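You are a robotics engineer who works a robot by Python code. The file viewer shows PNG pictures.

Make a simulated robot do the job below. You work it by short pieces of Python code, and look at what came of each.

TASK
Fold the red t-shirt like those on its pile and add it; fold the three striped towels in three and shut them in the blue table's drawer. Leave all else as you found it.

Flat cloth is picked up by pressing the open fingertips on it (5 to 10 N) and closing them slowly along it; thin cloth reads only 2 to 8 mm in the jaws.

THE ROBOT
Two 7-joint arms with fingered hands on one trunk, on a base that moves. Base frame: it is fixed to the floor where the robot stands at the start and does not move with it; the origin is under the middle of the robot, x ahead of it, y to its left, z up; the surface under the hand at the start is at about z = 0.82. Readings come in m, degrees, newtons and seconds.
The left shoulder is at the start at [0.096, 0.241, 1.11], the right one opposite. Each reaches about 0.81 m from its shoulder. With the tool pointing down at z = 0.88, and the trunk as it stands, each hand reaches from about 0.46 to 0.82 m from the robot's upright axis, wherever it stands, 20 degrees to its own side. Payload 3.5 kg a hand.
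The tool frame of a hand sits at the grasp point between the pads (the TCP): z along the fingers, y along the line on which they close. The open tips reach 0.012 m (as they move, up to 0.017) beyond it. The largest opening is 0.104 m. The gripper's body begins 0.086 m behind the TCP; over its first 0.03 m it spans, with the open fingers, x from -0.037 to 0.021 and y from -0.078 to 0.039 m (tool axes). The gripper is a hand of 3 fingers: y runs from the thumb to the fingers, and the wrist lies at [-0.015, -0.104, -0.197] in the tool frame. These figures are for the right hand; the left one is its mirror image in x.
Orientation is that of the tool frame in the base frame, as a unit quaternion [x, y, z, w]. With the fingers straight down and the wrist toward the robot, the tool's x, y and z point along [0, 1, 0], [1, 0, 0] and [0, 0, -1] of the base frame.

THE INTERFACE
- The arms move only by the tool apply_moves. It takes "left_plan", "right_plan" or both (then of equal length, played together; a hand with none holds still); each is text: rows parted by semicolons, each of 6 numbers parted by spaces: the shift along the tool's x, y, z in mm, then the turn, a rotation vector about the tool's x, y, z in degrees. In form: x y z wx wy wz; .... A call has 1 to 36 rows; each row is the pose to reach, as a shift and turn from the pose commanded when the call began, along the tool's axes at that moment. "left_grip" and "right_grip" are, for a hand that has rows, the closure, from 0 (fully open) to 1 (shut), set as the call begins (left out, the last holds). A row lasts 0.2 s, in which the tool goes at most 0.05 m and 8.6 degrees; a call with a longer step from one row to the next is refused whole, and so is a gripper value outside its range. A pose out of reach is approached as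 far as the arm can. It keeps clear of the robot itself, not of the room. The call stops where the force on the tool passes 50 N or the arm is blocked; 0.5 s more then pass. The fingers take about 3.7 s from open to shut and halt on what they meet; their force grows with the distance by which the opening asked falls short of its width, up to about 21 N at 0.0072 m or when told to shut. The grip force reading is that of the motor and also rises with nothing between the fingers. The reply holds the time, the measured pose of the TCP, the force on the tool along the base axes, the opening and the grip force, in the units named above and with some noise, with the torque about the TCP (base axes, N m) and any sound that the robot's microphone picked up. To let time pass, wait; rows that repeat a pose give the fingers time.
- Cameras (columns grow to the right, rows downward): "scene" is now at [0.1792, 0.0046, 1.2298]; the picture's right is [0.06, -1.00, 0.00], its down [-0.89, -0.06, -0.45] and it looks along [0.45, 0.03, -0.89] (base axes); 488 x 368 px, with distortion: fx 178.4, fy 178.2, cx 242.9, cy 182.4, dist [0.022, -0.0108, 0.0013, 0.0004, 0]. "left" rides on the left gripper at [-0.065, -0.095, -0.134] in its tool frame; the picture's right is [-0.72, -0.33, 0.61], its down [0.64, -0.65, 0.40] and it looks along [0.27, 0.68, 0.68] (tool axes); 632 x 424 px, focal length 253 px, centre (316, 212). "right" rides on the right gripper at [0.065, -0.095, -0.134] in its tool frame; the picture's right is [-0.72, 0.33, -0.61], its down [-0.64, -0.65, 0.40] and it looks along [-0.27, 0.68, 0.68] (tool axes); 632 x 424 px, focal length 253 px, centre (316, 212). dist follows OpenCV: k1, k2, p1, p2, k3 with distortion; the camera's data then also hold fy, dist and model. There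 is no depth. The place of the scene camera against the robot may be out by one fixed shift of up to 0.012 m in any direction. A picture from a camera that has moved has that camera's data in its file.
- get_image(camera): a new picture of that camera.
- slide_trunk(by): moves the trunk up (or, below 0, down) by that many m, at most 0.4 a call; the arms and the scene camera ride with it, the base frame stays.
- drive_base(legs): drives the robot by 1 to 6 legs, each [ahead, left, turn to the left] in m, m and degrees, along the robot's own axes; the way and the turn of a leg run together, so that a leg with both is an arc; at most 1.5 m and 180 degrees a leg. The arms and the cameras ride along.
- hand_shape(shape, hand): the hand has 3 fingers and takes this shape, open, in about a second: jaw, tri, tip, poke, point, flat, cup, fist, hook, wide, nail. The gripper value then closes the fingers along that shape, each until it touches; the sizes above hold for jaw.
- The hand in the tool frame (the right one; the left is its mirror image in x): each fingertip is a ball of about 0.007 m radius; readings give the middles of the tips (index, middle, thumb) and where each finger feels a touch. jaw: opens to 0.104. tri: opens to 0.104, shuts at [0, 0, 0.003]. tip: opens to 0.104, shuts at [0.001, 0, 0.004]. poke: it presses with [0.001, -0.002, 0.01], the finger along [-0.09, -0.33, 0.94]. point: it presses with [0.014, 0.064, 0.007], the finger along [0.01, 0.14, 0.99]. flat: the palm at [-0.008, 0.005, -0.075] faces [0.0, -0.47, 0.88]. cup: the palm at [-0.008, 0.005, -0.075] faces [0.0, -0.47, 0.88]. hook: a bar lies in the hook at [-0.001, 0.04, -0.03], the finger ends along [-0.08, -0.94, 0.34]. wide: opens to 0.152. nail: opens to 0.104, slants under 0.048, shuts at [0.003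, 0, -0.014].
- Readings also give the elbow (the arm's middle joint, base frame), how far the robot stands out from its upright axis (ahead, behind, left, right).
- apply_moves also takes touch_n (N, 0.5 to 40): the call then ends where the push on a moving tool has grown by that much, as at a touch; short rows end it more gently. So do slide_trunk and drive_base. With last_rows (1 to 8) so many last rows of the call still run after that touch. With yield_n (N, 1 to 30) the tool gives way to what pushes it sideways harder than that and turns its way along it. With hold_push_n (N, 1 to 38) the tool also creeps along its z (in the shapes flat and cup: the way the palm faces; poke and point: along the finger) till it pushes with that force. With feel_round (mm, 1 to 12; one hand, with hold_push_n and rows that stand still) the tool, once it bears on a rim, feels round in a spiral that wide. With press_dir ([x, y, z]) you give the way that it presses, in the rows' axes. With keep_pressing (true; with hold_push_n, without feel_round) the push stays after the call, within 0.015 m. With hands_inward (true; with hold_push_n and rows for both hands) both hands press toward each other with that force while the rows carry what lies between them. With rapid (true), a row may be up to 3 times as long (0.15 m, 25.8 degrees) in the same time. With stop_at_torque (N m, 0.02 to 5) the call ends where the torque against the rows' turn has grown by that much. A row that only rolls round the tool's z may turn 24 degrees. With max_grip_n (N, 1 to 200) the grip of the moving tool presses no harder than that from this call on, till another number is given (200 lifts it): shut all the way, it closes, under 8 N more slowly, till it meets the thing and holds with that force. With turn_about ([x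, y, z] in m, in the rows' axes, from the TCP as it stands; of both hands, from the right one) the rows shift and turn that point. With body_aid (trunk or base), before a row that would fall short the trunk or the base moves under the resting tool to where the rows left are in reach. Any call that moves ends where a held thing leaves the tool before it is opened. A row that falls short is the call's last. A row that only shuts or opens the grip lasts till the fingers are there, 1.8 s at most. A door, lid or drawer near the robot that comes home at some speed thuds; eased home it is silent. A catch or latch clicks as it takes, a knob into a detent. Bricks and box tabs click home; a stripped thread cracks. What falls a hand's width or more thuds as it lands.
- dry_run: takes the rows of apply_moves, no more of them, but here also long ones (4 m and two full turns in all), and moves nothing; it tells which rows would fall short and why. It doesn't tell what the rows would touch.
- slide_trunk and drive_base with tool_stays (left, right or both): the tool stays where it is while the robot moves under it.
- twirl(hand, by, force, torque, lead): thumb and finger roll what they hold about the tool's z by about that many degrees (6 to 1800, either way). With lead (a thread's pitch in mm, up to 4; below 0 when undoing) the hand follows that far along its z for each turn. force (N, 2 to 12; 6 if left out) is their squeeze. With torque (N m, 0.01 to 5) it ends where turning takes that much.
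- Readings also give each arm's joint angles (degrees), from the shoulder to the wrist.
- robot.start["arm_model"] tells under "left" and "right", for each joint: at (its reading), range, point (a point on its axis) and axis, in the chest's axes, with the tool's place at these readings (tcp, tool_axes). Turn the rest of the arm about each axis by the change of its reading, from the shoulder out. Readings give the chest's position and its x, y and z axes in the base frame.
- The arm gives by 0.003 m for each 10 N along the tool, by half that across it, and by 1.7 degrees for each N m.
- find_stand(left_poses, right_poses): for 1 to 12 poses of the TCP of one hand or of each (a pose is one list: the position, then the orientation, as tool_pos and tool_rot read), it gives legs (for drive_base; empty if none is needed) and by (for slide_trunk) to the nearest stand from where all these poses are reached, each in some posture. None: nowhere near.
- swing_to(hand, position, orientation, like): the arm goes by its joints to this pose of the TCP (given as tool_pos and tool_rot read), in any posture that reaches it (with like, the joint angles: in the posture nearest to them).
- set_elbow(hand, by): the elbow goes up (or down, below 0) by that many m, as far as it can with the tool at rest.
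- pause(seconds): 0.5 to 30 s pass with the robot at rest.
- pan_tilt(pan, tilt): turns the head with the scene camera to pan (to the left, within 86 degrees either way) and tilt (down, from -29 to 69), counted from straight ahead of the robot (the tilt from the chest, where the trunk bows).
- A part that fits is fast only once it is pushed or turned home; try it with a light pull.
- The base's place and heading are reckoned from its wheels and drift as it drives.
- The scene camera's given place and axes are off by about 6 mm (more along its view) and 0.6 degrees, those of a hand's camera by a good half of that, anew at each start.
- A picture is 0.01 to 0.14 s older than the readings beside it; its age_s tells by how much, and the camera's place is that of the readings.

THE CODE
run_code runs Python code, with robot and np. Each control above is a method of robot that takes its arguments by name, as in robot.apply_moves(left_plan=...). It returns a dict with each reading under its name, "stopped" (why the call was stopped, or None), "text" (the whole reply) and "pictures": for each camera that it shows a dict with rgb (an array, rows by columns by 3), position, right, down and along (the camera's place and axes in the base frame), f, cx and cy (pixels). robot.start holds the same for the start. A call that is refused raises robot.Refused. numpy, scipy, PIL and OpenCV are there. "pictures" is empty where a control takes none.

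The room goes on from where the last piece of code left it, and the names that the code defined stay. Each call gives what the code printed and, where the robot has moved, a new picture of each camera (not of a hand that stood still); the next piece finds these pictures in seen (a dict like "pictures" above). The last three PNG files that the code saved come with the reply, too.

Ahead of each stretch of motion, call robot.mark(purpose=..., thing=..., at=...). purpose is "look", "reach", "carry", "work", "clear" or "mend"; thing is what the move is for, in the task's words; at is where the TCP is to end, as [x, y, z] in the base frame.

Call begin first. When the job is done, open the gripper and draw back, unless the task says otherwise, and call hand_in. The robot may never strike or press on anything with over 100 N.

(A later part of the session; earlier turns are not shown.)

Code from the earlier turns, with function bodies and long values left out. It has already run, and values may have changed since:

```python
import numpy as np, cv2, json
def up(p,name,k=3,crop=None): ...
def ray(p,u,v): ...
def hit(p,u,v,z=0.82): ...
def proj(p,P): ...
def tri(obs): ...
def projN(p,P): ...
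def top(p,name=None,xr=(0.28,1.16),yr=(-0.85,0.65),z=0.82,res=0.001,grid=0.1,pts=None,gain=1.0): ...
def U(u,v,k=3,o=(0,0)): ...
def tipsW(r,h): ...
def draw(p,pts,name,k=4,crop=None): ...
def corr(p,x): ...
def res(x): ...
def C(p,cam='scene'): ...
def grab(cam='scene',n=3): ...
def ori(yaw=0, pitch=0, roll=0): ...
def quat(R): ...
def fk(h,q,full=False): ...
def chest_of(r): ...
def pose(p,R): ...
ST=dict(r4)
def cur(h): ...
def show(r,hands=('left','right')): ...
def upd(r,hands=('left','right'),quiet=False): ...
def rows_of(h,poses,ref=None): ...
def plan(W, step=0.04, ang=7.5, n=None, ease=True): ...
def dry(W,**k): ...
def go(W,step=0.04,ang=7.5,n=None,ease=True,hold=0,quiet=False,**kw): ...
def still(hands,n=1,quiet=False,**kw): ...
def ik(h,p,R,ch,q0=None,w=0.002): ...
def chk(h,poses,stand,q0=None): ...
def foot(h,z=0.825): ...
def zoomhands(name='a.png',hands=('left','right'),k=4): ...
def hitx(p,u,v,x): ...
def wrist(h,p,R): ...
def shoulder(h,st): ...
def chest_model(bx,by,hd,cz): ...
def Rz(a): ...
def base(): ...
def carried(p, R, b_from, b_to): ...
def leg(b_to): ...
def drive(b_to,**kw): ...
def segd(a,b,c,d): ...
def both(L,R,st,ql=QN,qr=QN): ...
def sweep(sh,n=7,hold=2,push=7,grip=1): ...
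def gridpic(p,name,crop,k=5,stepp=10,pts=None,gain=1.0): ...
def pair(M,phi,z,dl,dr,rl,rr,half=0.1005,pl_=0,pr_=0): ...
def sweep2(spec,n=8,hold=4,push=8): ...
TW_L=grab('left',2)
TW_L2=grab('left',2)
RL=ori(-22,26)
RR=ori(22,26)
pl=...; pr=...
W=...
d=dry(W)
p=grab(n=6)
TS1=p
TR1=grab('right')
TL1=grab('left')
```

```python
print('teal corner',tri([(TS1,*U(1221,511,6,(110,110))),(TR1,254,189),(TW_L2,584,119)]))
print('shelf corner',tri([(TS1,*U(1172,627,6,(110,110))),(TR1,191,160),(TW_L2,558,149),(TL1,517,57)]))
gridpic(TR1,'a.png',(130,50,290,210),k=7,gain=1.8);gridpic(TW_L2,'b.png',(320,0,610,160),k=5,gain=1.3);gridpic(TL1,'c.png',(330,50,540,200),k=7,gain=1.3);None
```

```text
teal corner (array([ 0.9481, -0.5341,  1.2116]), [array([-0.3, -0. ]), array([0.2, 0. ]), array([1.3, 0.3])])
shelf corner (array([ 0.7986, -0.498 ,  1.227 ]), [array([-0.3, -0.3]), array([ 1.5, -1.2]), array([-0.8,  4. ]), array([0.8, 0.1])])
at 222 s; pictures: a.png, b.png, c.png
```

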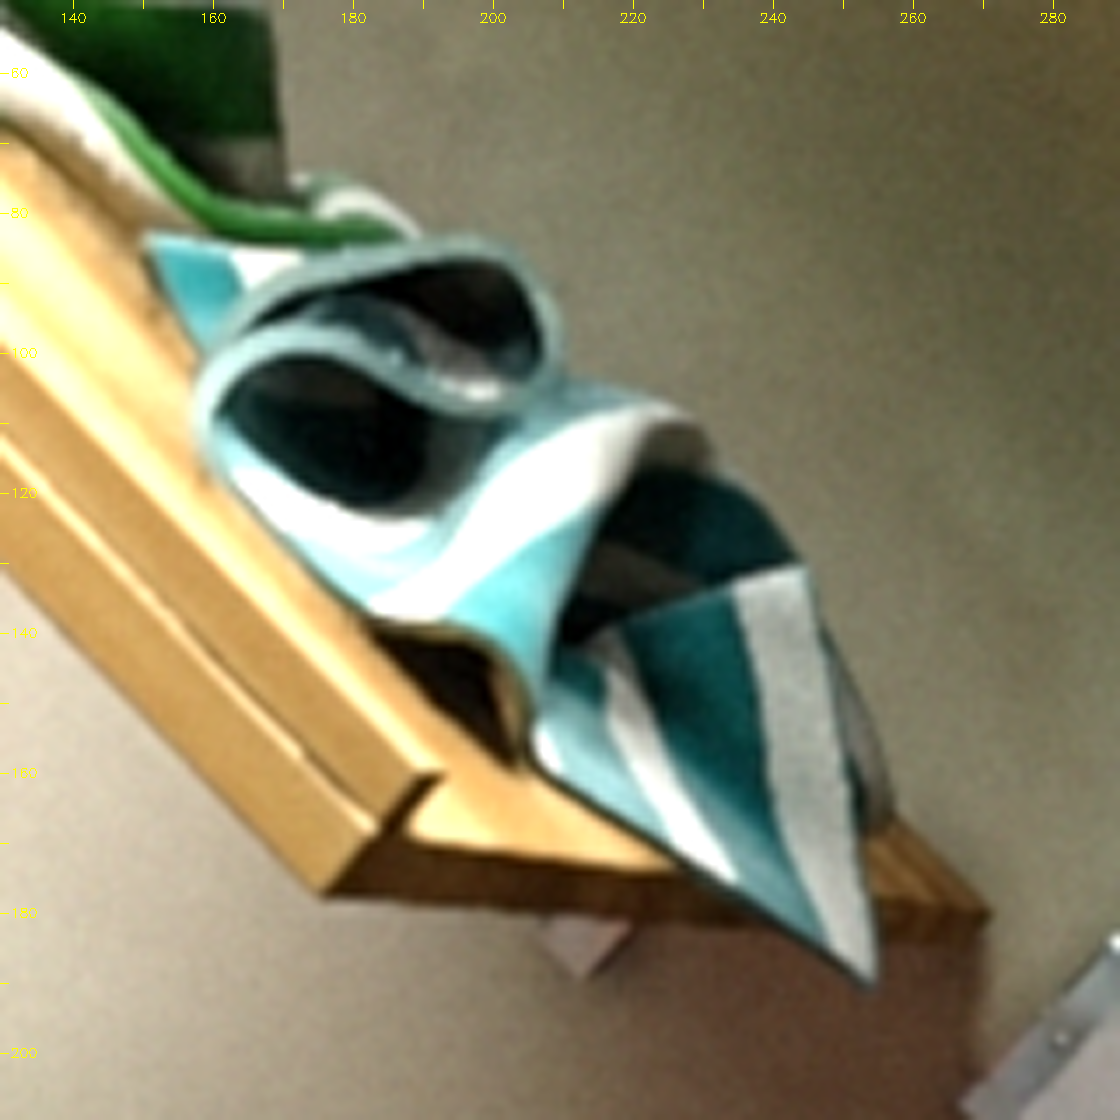

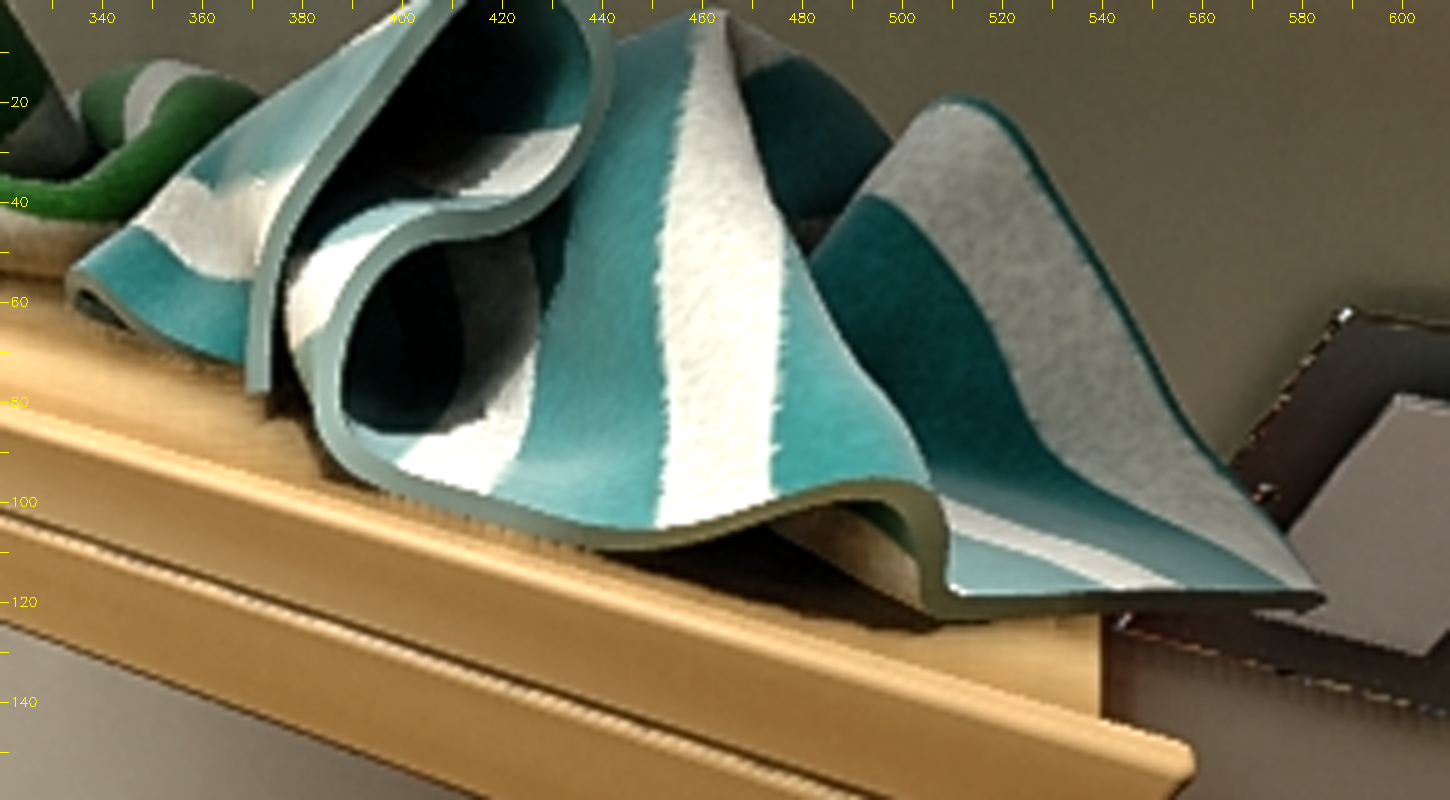

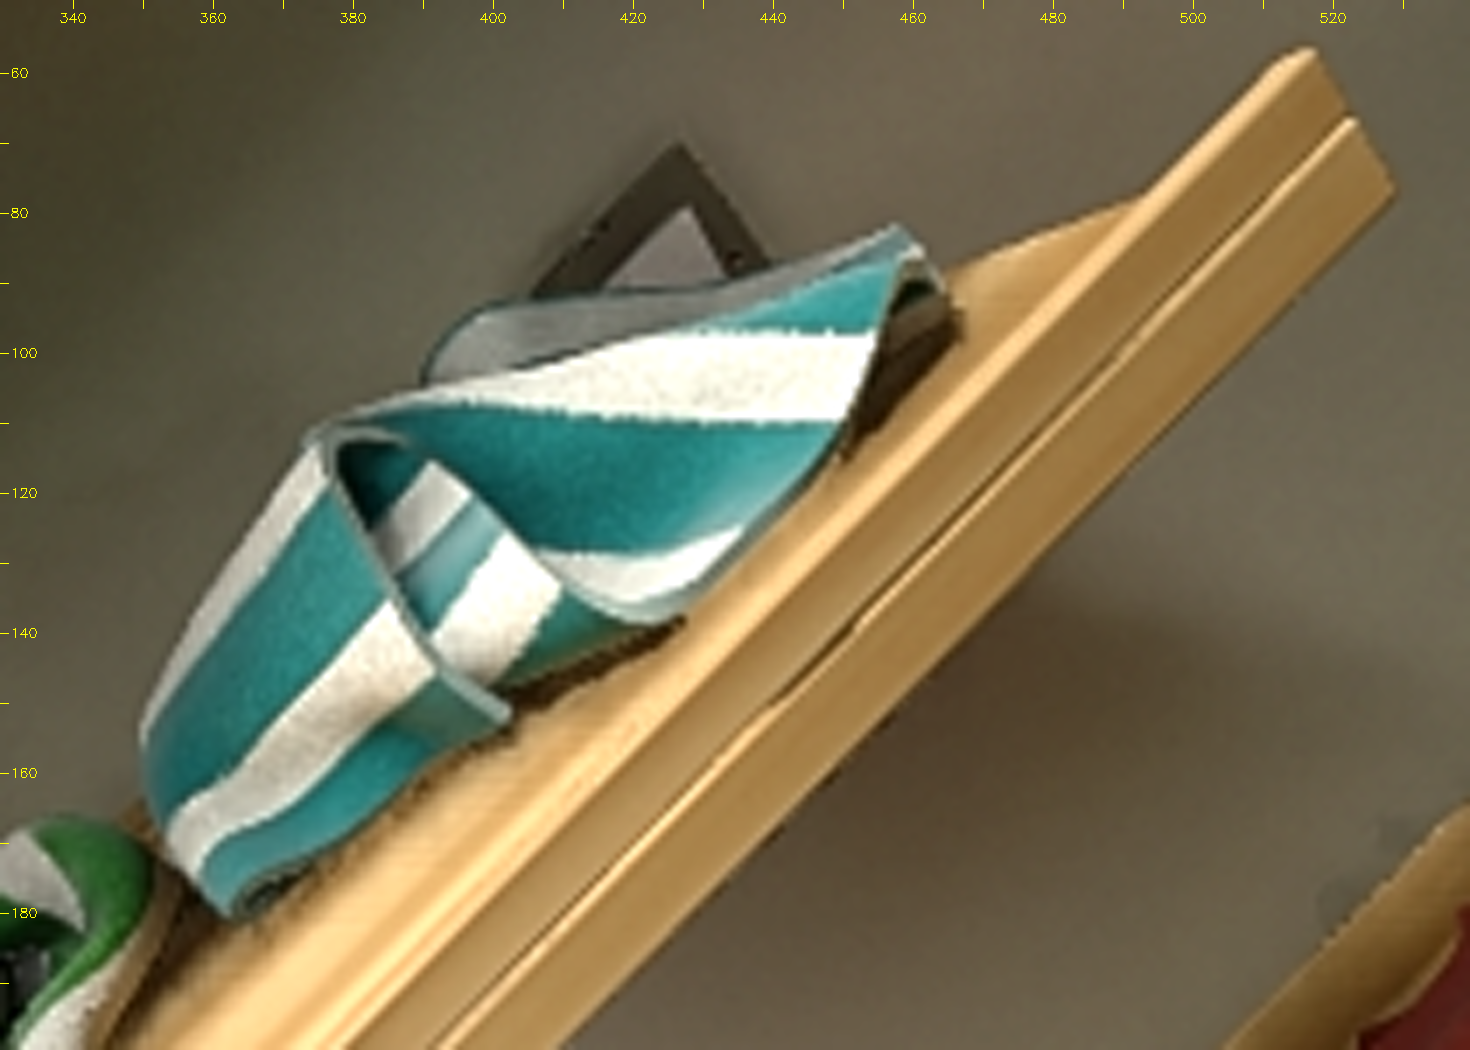

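```python
gridpic(TW_L,'a.png',(420,60,632,210),k=7,gain=1.3);gridpic(TS1,'b.png',(240,162,320,212),k=16,gain=1.3,stepp=5)
A_=tri([(TL1,402.5,151.5),(TW_L2,371,77),(TW_L,*U(1046,466,3,(150,0)))]);print('A',A_)
print('loop top',tri([(TL1,378,110),(TR1,196,84),(TW_L,*U(1245,232,3,(150,0)))]))
print('fold',tri([(TL1,363,181),(TR1,150.5,83.5),(TW_L2,333,56),(TW_L,*U(850,376,3,(150,0)))]))
# stripe borders on the edge
print('w1',tri([(TL1,392,145),(TW_L2,371,55),(TW_L,*U(1060,405,3,(150,0)))]),tri([(TL1,385.5,135.5),(TW_L2,379,34),(TW_L,*U(1105,351,3,(150,0)))]))
print('w',tri([(TL1,450,110),(TW_L2,450,105),(TR1,182,138)]),tri([(TL1,454.5,97),(TW_L2,475,99),(TR1,194,137)]))
print('hump',tri([(TL1,460,85),(TW_L2,500,95),(TR1,200,139)]),'foot',tri([(TL1,465,92),(TW_L2,509,120),(TR1,206,158)]))
print('back hump',tri([(TW_L2,512,19),(TR1,244,131),(TL1,398,93)]))
```

```text
A (array([ 0.8819, -0.3484,  1.2188]), [array([0. , 0.5]), array([ 0. , -0.5]), array([0.7, 0. ])])
loop top (array([ 0.8967, -0.3653,  1.2871]), [array([0.7, 2.5]), array([ 2.6, -3. ]), array([0.3, 4.2])])
fold (array([ 0.9188, -0.28  ,  1.2203]), [array([ 0.1, -0. ]), array([-0.1,  0.4]), array([-0.5, -0.1]), array([ 0.3, -0.8])])
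w1 (array([ 0.8844, -0.3431,  1.2375]), [array([0. , 0.8]), array([ 0.5, -1.6]), array([0.6, 0.7])]) (array([ 0.8867, -0.3461,  1.2549]), [array([0.3, 0.7]), array([ 0.8, -2.3]), array([-0.2,  0.9])])
w (array([ 0.8563, -0.4311,  1.2185]), [array([1.1, 0.9]), array([-0.5,  1.7]), array([ 1.6, -1.5])]) (array([ 0.8541, -0.4458,  1.2298]), [array([0.4, 0.2]), array([ 0.2, -1.3]), array([0. , 0.2])])
hump (array([ 0.8488, -0.4589,  1.2371]), [array([1.3, 0.5]), array([-0.9, -1.4]), array([ 0.9, -0.1])]) foot (array([ 0.8671, -0.4734,  1.2177]), [array([1.3, 0.4]), array([-1.3, -0.8]), array([ 1.1, -0.3])])
back hump (array([ 0.9613, -0.442 ,  1.2736]), [array([ 2.8, -0.7]), array([ 0.2, -1.1]), array([0.5, 1.5])])
at 222 s; pictures: a.png, b.png
```

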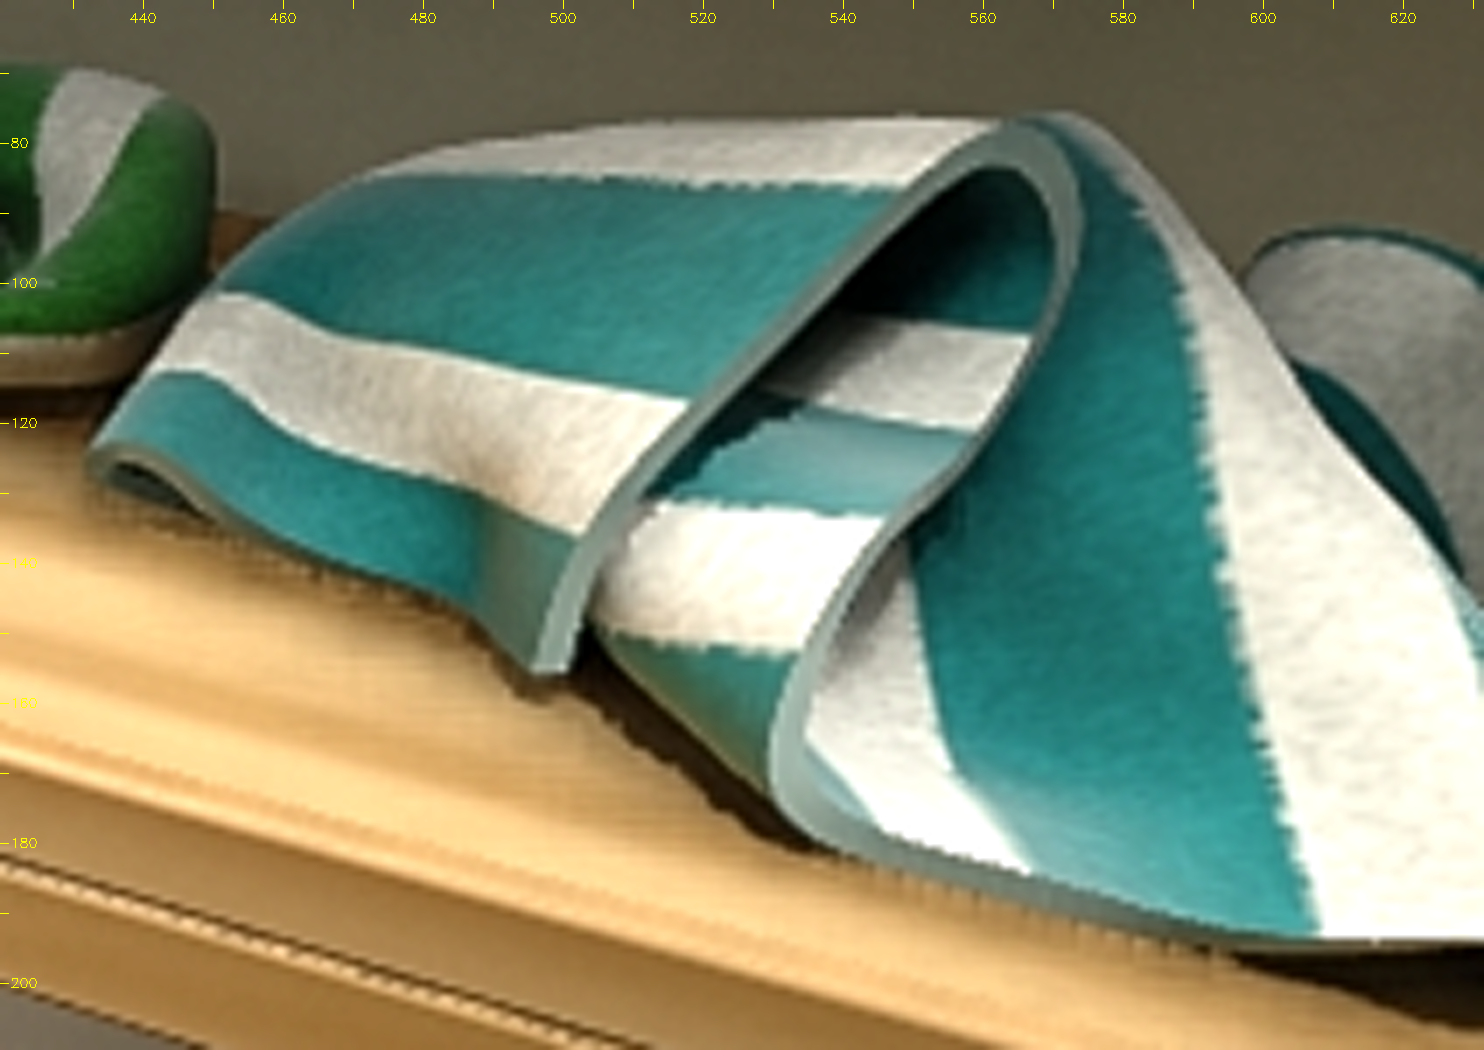

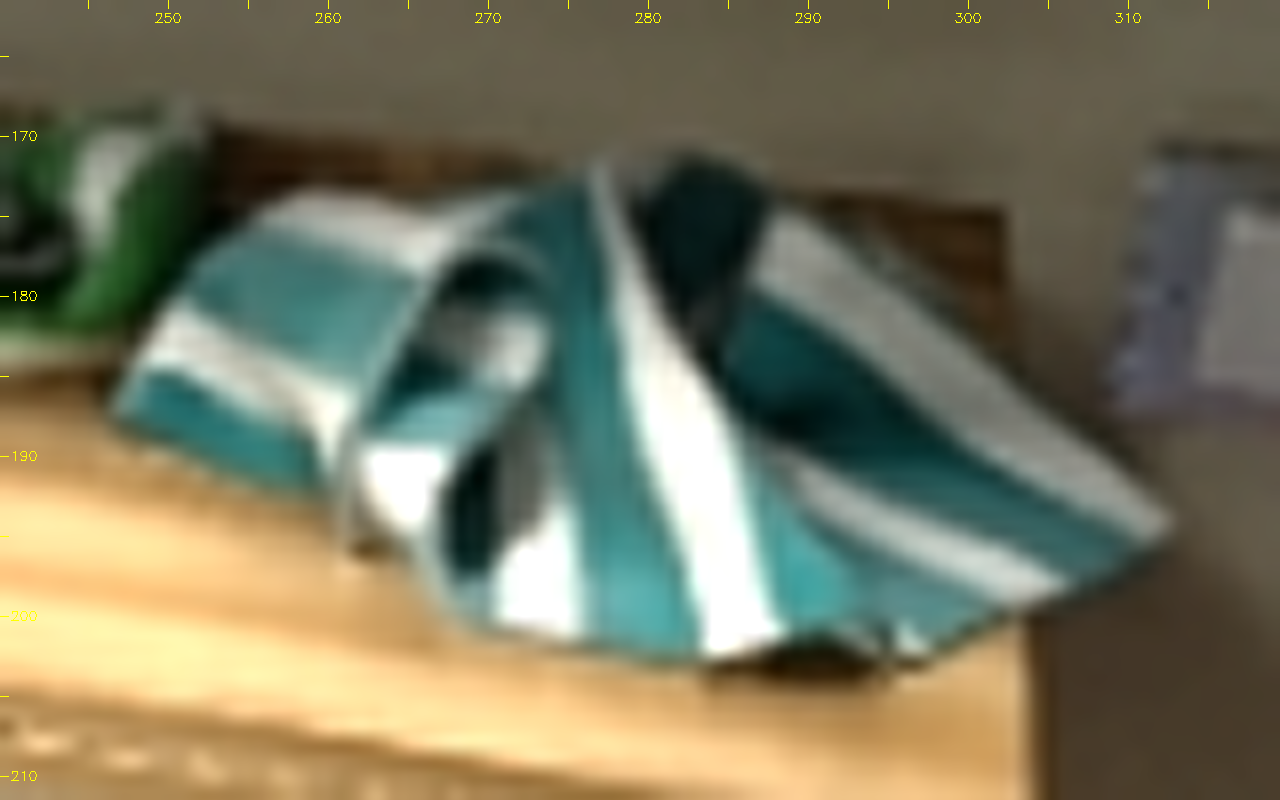

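```python
Pb=np.array([0.940,-0.516,1.217])
for st in [(0.2,-0.5,-35,1.40),(0.2,-0.5,-45,1.40),(0.19,-0.47,-35,1.40),(0.2,-0.5,-35,1.32)]:
    print(st)
    for yaw,pit in [(25,70),(40,75)]:
        R=ori(yaw,pit)
        chk('left',[(Pb-0.09*R[:,2],R),(Pb,R)],st,ST['left_joint angles'])
```

```text
(0.2, -0.5, -35, 1.4)
left [ 0.863 -0.552  1.248] err 0.0 [  57   28  -73   85  -46 -113   87] elb [ 0.62 -0.36  1.25] wr [ 0.66 -0.63  1.22]
left [ 0.94  -0.516  1.217] err 0.0 [ 57  30 -71  69 -43 -99  98] elb [ 0.62 -0.35  1.25] wr [ 0.73 -0.6   1.19]
left [ 0.873 -0.572  1.24 ] err 0.1 [  59   10  -66   50  -56 -113   90] elb [ 0.59 -0.45  1.25] wr [ 0.7  -0.7   1.19]
left [ 0.94  -0.516  1.217] err 0.0 [  59   13  -64   38  -53 -102  101] elb [ 0.6  -0.43  1.25] wr [ 0.76 -0.64  1.17]
(0.2, -0.5, -45, 1.4)
left [ 0.863 -0.552  1.248] err 0.0 [  42   39  -55   97  -56 -113   79] elb [ 0.63 -0.35  1.22] wr [ 0.66 -0.63  1.22]
left [ 0.94  -0.516  1.217] err 0.0 [  41   42  -52   83  -51 -101   92] elb [ 0.64 -0.34  1.23] wr [ 0.73 -0.6   1.19]
left [ 0.873 -0.572  1.24 ] err 0.0 [  45   22  -47   69  -70 -113   79] elb [ 0.61 -0.44  1.21] wr [ 0.7  -0.7   1.19]
left [ 0.94  -0.516  1.217] err 0.0 [  44   28  -44   61  -66 -104   90] elb [ 0.62 -0.41  1.21] wr [ 0.76 -0.64  1.17]
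(0.19, -0.47, -35, 1.4)
left [ 0.863 -0.552  1.248] err 0.0 [  63   23  -80   76  -40 -113   92] elb [ 0.61 -0.36  1.27] wr [ 0.66 -0.63  1.22]
left [ 0.94  -0.516  1.217] err 0.0 [ 62  24 -79  58 -38 -98 103] elb [ 0.61 -0.35  1.27] wr [ 0.73 -0.6   1.19]
left [ 0.873 -0.572  1.24 ] err 0.1 [  71    0  -97   29  -21 -112  105] elb [ 0.56 -0.48  1.29] wr [ 0.7  -0.7   1.19]
left [ 0.94  -0.516  1.217] err 5.5 [ 69   0 -95  11 -21 -95 113] elb [ 0.56 -0.47  1.28] wr [ 0.76 -0.64  1.17]
(0.2, -0.5, -35, 1.32)
left [ 0.863 -0.552  1.248] err 0.0 [  61   31  -65   98  -50 -113   71] elb [ 0.64 -0.35  1.18] wr [ 0.66 -0.63  1.22]
left [ 0.94  -0.516  1.217] err 0.0 [  60   36  -62   85  -46 -100   83] elb [ 0.65 -0.33  1.18] wr [ 0.73 -0.6   1.19]
left [ 0.873 -0.572  1.24 ] err 0.0 [  62   15  -58   70  -65 -113   71] elb [ 0.62 -0.43  1.17] wr [ 0.7  -0.7   1.19]
left [ 0.94  -0.516  1.217] err 0.0 [  60   22  -55   64  -60 -104   81] elb [ 0.63 -0.4   1.17] wr [ 0.76 -0.64  1.17]
at 222 s; pictures: none, as the robot has not moved
```

```python
robot.mark(purpose='reach',thing='teal striped towel, overhanging corner',at=[0.94,-0.516,1.217])
r=drive([0.18,-0.53,-38])
RB=ori(30,70)
W={'left':[([0.79,-0.585,1.27],ori(-10,50)),(Pb-0.065*RB[:,2],RB)]}
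d=dry({'left':W['left']+[(Pb,RB)]},step=0.03)
```

```text
t=223.8 stopped: None base [0.1792, -0.5249, -38.5] chest [0.1871, -0.5315, 1.4011]
  left [0.7338, -0.5887, 1.2799] z [ 0.29 -0.4  -0.87] y [ 0.51 -0.7   0.5 ] F [-0.6, -0.2, 1.7] w 0.0635 gf 0.1 q [57.3, 85.1, -55.0, 131.5, 41.7, -39.0, 52.4] elb [0.578, -0.154, 1.387]
  right [0.4249, -0.9956, 1.2843] z [ 0.54 -0.19 -0.82] y [ 0.78 -0.27  0.57] F [0.1, 1.8, 1.5] w 0.0635 gf 0.0 q [41.2, 65.1, -35.8, 134.3, 32.1, -52.6, 48.8] elb [-0.028, -1.009, 1.306]
16 rows; every row is in reach
left fingertips at the last pose, as now bent (base frame): [[0.958, -0.513, 1.251], [0.949, -0.499, 1.251], [0.93, -0.521, 1.179]]
at 224 s; pictures: scene, right, left
```

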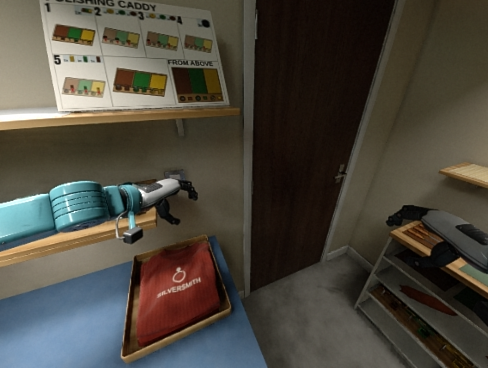

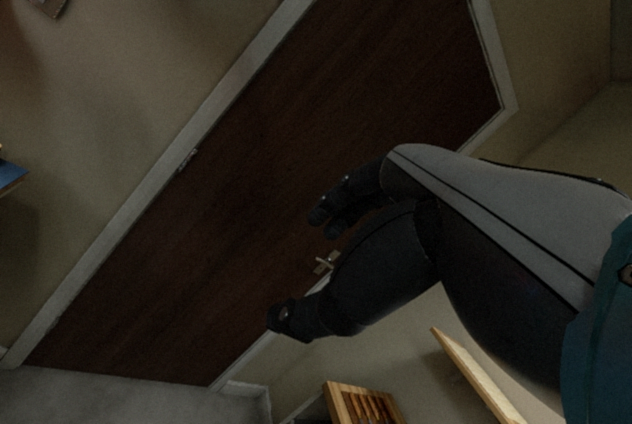

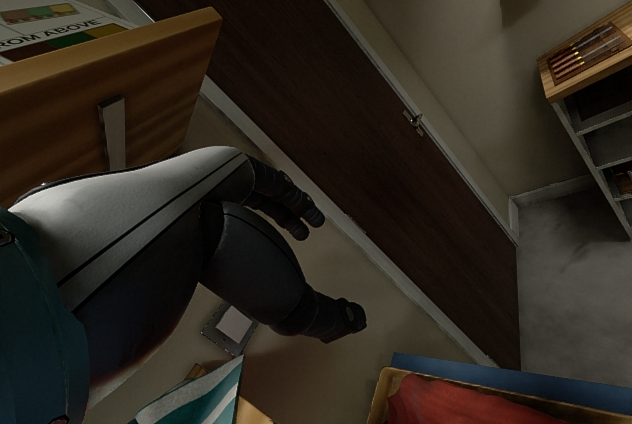

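```python
r=go(W,step=0.03,left_grip=0.55)
pl=grab('left');p=grab()
Bc=np.array([0.9481,-0.5341,1.2116])
gridpic(pl,'a.png',(180,100,480,400),k=4,gain=1.8,pts=[Bc,Pb,[0.7986,-0.498,1.227],[0.8671,-0.4734,1.2177]]);gridpic(p,'b.png',(80,150,240,260),k=8,gain=1.4,pts=[Bc,[0.7986,-0.498,1.227]]);None
```

```text
t=227.1 stopped: None base [0.1791, -0.5251, -38.5] chest [0.1871, -0.5323, 1.4009]
  left [0.8868, -0.5475, 1.2388] z [ 0.82  0.47 -0.34] y [0.29 0.17 0.94] F [-1.3, 0.3, -0.2] w 0.0448 gf 0.0 q [48.0, 31.1, -56.6, 79.8, -54.3, -105.6, 85.5] elb [0.599, -0.38, 1.226]
   ["left joints allow a turn about the tool's z of: [290.0, -90.0]"]
at 227 s; pictures: scene, left, a.png, b.png
```

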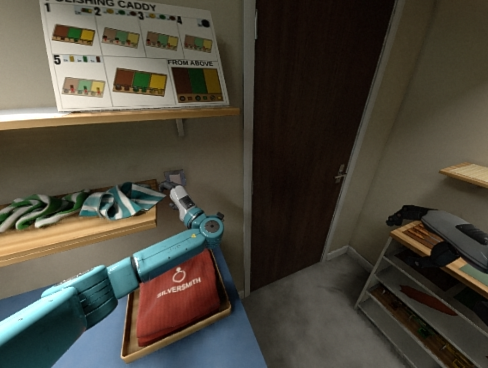

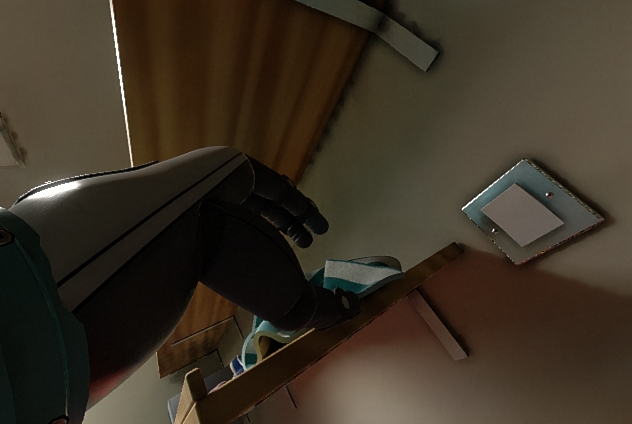

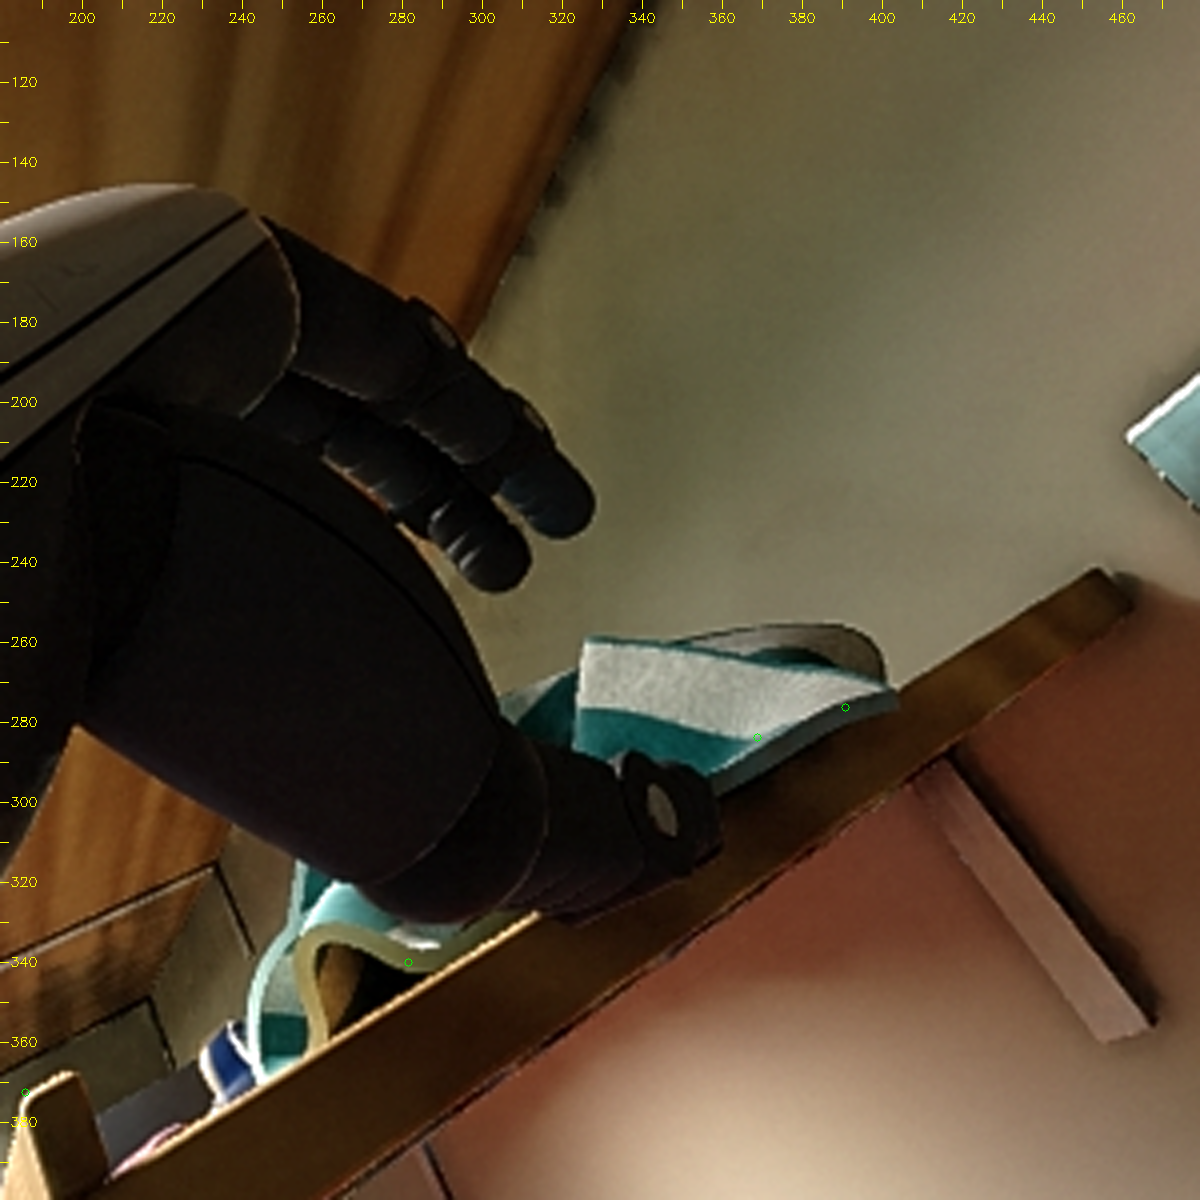

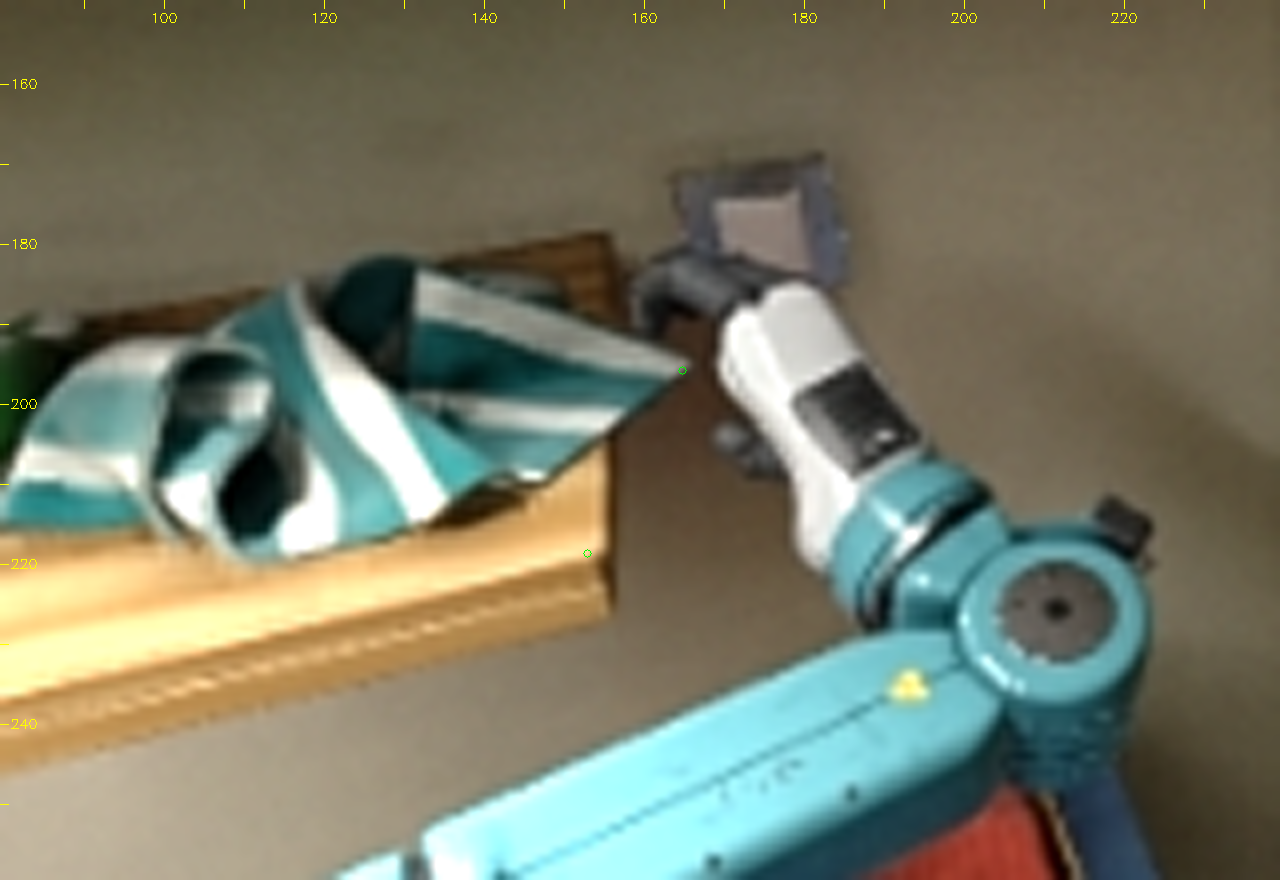

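```python
Bn=tri([(p,166,195),(pl,404,274)]);print('B',Bn)
print('lip corner',tri([(p,155.5,220.5),(pl,198,368)]),'board back corner',tri([(p,155.7,178.5),(pl,455,241)]))
print('stripe',tri([(p,158.5,199.7),(pl,357,292)]),tri([(p,162.5,197),(pl,370,285)]),'hump',tri([(p,132,183.5),(pl,327,259)]))
```

```text
B (array([ 0.9587, -0.5381,  1.2079]), [array([-0. ,  0.1]), array([ 0.1, -0.6])])
lip corner (array([ 0.8014, -0.5038,  1.2216]), [array([ 0. , -1.5]), array([-3. ,  9.2])]) board back corner (array([ 1.126 , -0.5037,  1.2102]), [array([ 0.1, -0.1]), array([-0.1,  0.4])])
stripe (array([ 0.925 , -0.5132,  1.2155]), [array([ 0.1, -0.3]), array([-0.2,  1.5])]) (array([ 0.9322, -0.526 ,  1.2161]), [array([-0.2,  0.4]), array([ 0.2, -2.2])]) hump (array([ 0.9757, -0.44  ,  1.2737]), [array([ 0.2, -0.4]), array([-0.2,  1.1])])
at 227 s; pictures: none, as the robot has not moved
```

```python
Pb=np.array([0.947,-0.5185,1.216])
r=go({'left':[(Pb-0.03*RB[:,2]+[0,-0.004,-0.003],RB),(Pb,RB)]},step=0.018)
pl=grab('left',2);gridpic(pl,'a.png',(230,150,430,370),k=4,gain=2.0)
r=still(['left'],n=1,left_grip=1);print(r['left_fingertips'])
pl=grab('left',2);gridpic(pl,'b.png',(230,150,430,370),k=4,gain=2.0);None
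```

```text
t=228.4 stopped: None base [0.1791, -0.5251, -38.5] chest [0.1873, -0.5323, 1.401]
  left [0.9474, -0.5181, 1.2156] z [ 0.81  0.47 -0.34] y [0.3  0.17 0.94] F [-1.7, 0.1, -0.1] w 0.0448 gf 0.1 q [49.2, 31.3, -54.3, 65.2, -52.4, -94.7, 94.6] elb [0.603, -0.381, 1.232]
   ["left joints allow a turn about the tool's z of: [210.0, -40.0]"]
t=230.9 stopped: None base [0.1791, -0.5251, -38.5] chest [0.1873, -0.5324, 1.401]
  left [0.947, -0.5187, 1.2162] z [ 0.81  0.47 -0.35] y [0.3  0.17 0.94] F [-1.4, -0.5, 0.8] w 0.0 gf 21.1 q [49.2, 31.3, -54.3, 65.4, -52.4, -94.8, 94.5] elb [0.603, -0.381, 1.232]
   ['left_mean force: [-1.65, 0.1, -0.03]', 'right_mean force: [0.07, 2.1, 1.11]', "left joints allow a turn about the tool's z of: [210.0, -40.0]"]
[[-0.0081, 0.007, 0.0047], [0.0113, 0.0041, 0.0044], [-0.0015, -0.0094, 0.0039]]
at 231 s; pictures: scene, left, a.png, b.png
```

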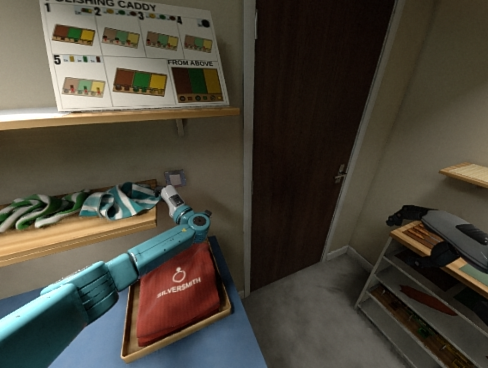

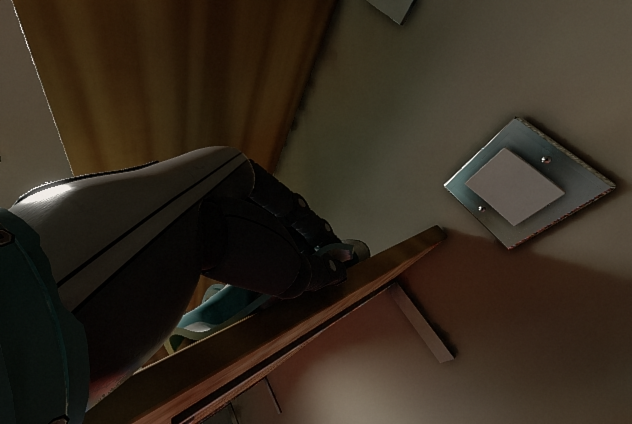

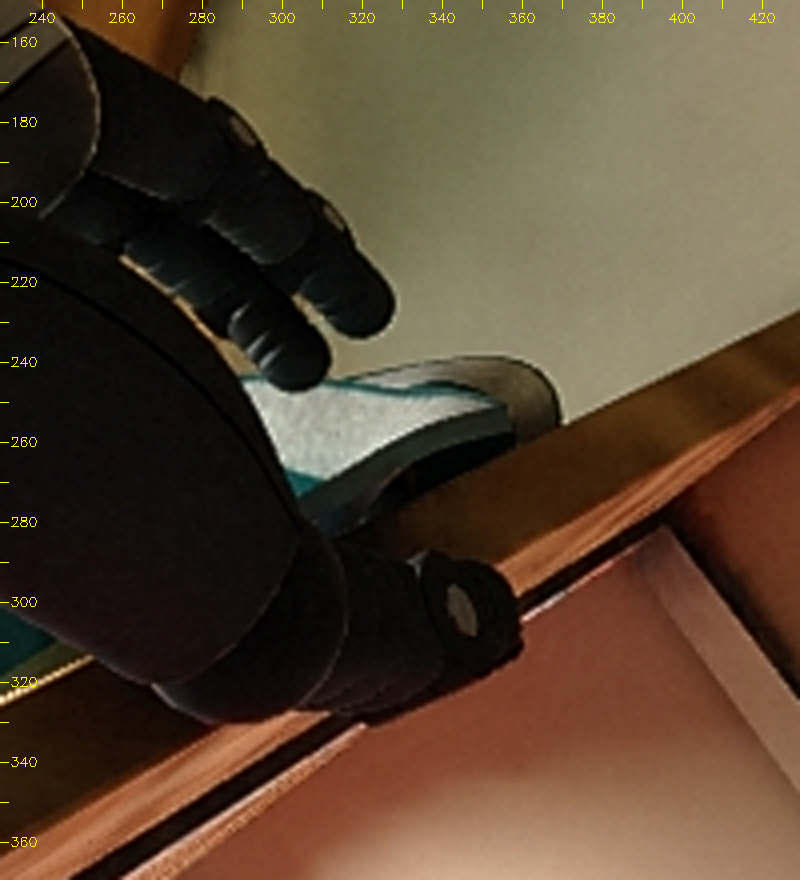

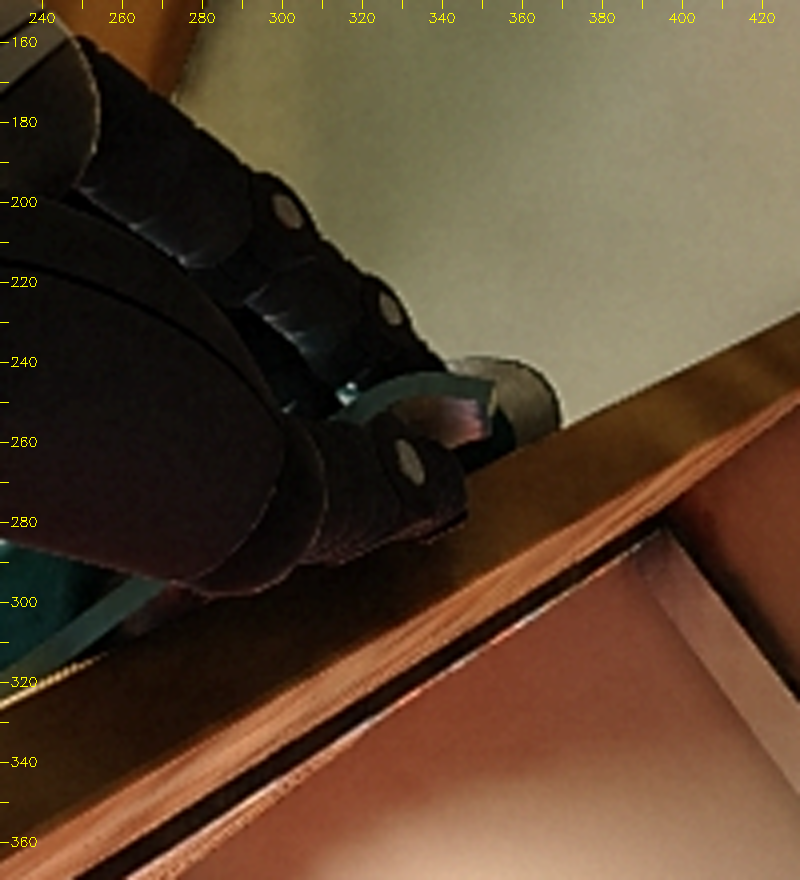

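```python
robot.mark(purpose='carry',thing='teal striped towel to the table',at=[0.55,0.3,1.45])
W={'left':[([0.925,-0.53,1.28],ori(25,68)),([0.82,-0.555,1.38],ori(5,55,-12)),([0.70,-0.58,1.47],ori(-22,28,-42)),([0.655,-0.60,1.50],ori(-38,10,-60))]}
d=dry(W,step=0.03)
if 'every row is in reach' in d['text']:
    r=go(W,step=0.03);print(r['left_fingertips'])
    p=grab(n=1);up(p,'a.png',k=3)
```

```text
21 rows; every row is in reach
left fingertips at the last pose, as now bent (base frame): [[0.655, -0.611, 1.505], [0.661, -0.603, 1.489], [0.646, -0.598, 1.497]]
t=235.7 stopped: None base [0.1791, -0.5251, -38.5] chest [0.1873, -0.5322, 1.4006]
  left [0.6551, -0.6009, 1.5001] z [-0.46 -0.74 -0.5 ] y [ 0.78 -0.61  0.18] F [-0.3, 0.1, 5.3] w 0.0 gf 20.5 q [55.2, 58.5, -2.0, 114.9, 96.5, -74.5, 62.2] elb [0.626, -0.246, 1.33]
   ["left joints allow a turn about the tool's z of: [140.0, -140.0]"]
[[-0.0089, 0.0062, 0.0049], [0.0113, 0.0048, 0.0041], [0.002, -0.0064, 0.0025]]
at 236 s; pictures: scene, left, a.png
```

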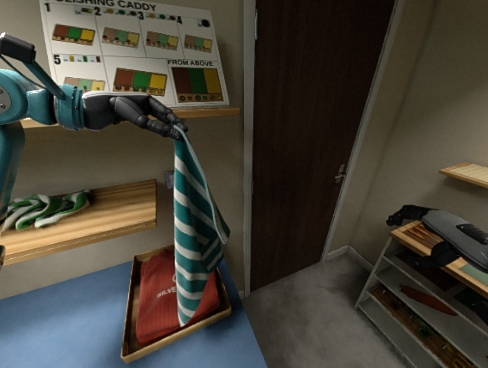

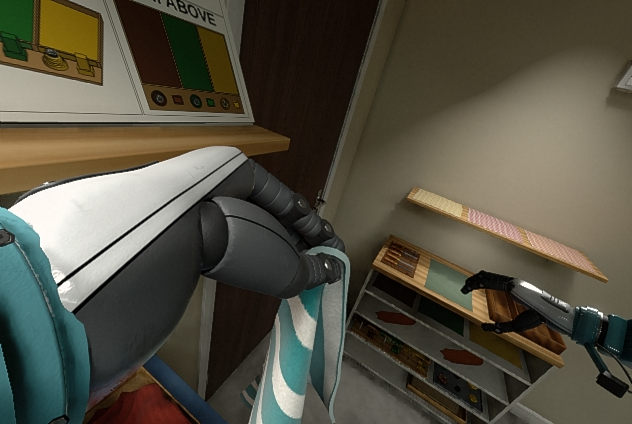

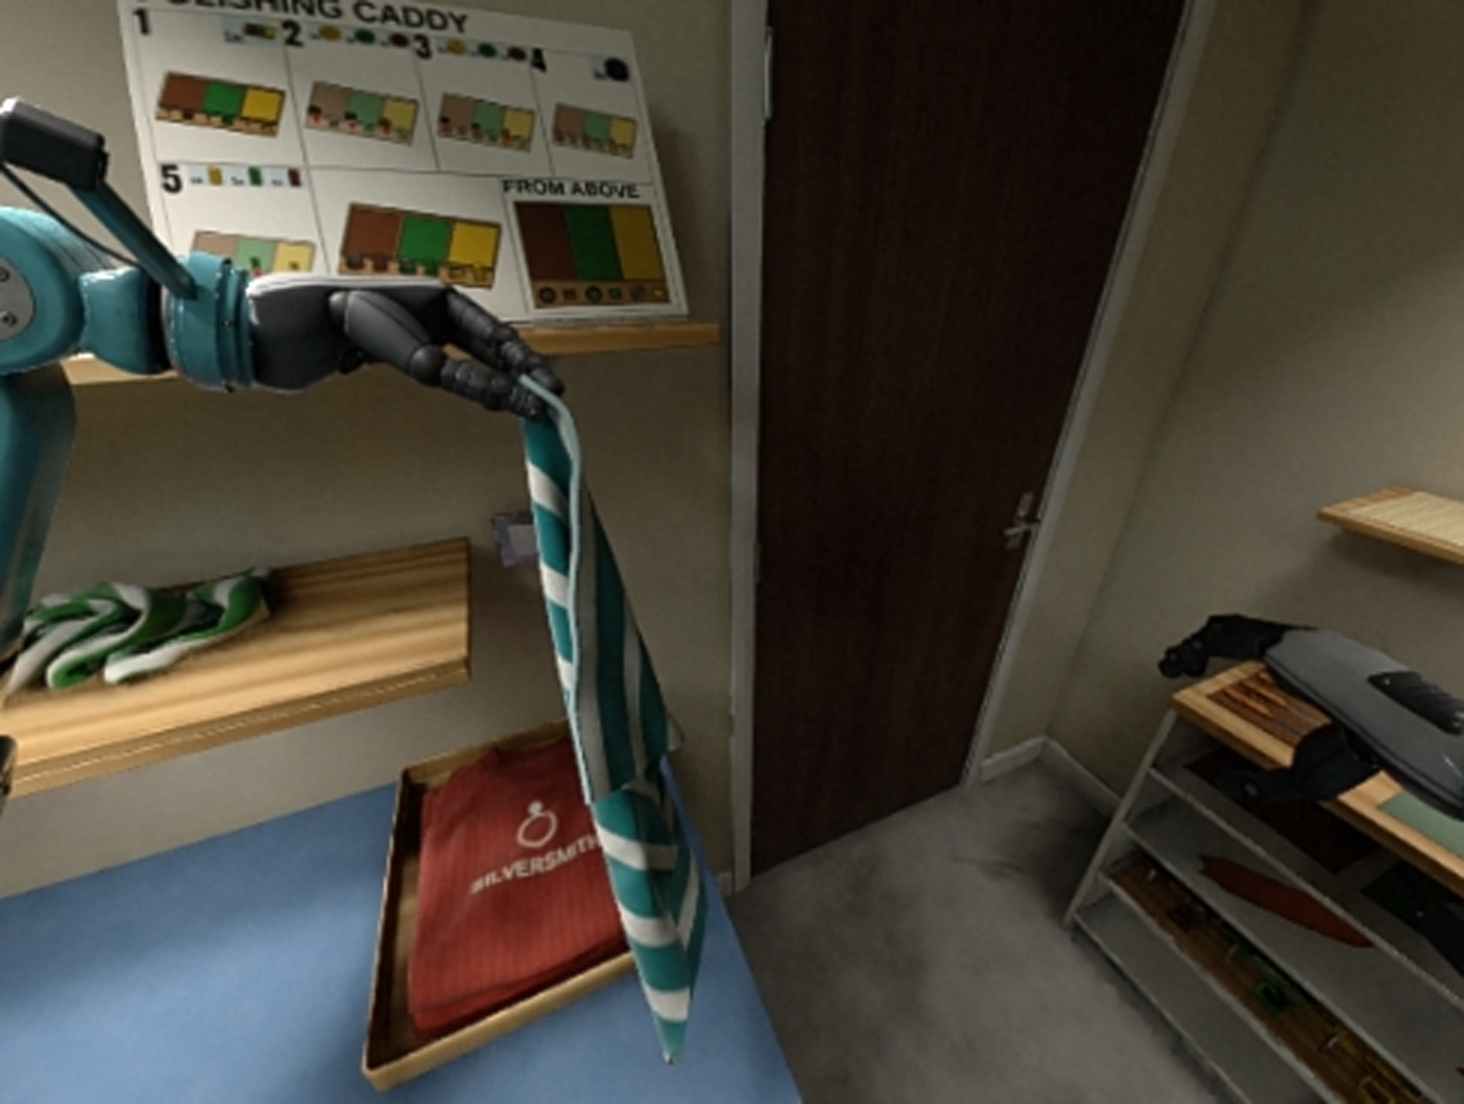

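```python
import inspect
print(base(), cur('left'), cur('right'))
print({k:(v if k not in('pictures','text') else '...') for k,v in ST.items()})
```

```text
[  0.1791  -0.5251 -38.5   ] (array([ 0.6551, -0.6009,  1.5001]), array([[ 0.431 ,  0.7757, -0.461 ],
       [ 0.303 , -0.6057, -0.7358],
       [-0.8499,  0.1775, -0.4961]])) (array([ 0.4249, -0.9963,  1.2842]), array([[ 0.3286,  0.7763,  0.5379],
       [ 0.9445, -0.2703, -0.1868],
       [ 0.0004,  0.5694, -0.8221]]))
{'stopped': None, 'text': '...', 'time': 235.7, 'left_tool_pos': [0.6551, -0.6009, 1.5001], 'left_tool_rot': [0.796, 0.339, -0.412, 0.287], 'left_wrist_force': [-0.3, 0.1, 5.3], 'left_moment': [0.82, -0.03, 0.04], 'left_width': 0.0, 'left_grip_force': 20.5, 'left_shape': 'jaw', 'left_fingertips': [[-0.0089, 0.0062, 0.0049], [0.0113, 0.0048, 0.0041], [0.002, -0.0064, 0.0025]], 'left_joint angles': [55.2, 58.5, -2.0, 114.9, 96.5, -74.5, 62.2], 'left_elbow': [0.626, -0.246, 1.33], 'right_tool_pos': [0.4249, -0.9963, 1.2842], 'right_tool_rot': [0.778, 0.553, 0.173, 0.243], 'right_wrist_force': [0.2, 2.0, 1.0], 'right_moment': [-0.12, 0.1, -0.29], 'right_width': 0.0635, 'right_grip_force': 0.0, 'right_shape': 'jaw', 'right_fingertips': [[0.0061, 0.0378, 0.0036], [-0.0107, 0.0378, 0.0035], [0.0, -0.0395, 0.0025]], 'right_joint angles': [41.3, 65.0, -35.8, 134.3, 32.2, -52.7, 48.8], 'right_elbow': [-0.027, -1.009, 1.306], 'trunk travel left (down, up)': [-0.495, 0.259], 'robot x, y, heading': [0.1791, -0.5251, -38.5], 'stands out': [0.54, 0.24, 0.57, 0.58], 'chest position': [0.1873, -0.5322, 1.4006], 'chest axes': [[0.782, -0.6228, -0.0241], [0.623, 0.7822, -0.0001], [0.0189, -0.015, 0.9997]], 'head pan, tilt': [15.0, 28.0], 'pictures': '...', "left joints allow a turn about the tool's z of": [140.0, -140.0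], "right joints allow a turn about the tool's z of": [0.0, -20.0], 'left_mean force': [-1.65, 0.1, -0.03], 'right_mean force': [0.07, 2.1, 1.11], 'left_touch': [[-0.0104, 0.0321, 0.012], None, None], 'right_touch': [None, None, [0.0027, -0.0189, 0.0138]], 'right hand out of reach, approached as far as the arm can': 'row 9 (row 9: joint 4 at its end (1 is at the shoulder); short by 0.007 m and 1.0 degrees)'}
at 236 s; pictures: none, as the robot has not moved
```

```python
a1=grab('scene',3);a2=grab('right',2);a3=grab('left',2)
up(a1,'s.png',3);up(a2,'r.png',2);up(a3,'l.png',2)
print(a1['position'],a1['along'],a2['position'],a2['along'])
```

```text
[ 0.3033 -0.5773  1.5732] [ 0.8095 -0.3509 -0.4708] [ 0.3051 -0.8865  1.3416] [ 0.8025 -0.5705 -0.1739]
at 243 s; pictures: s.png, r.png, l.png
```

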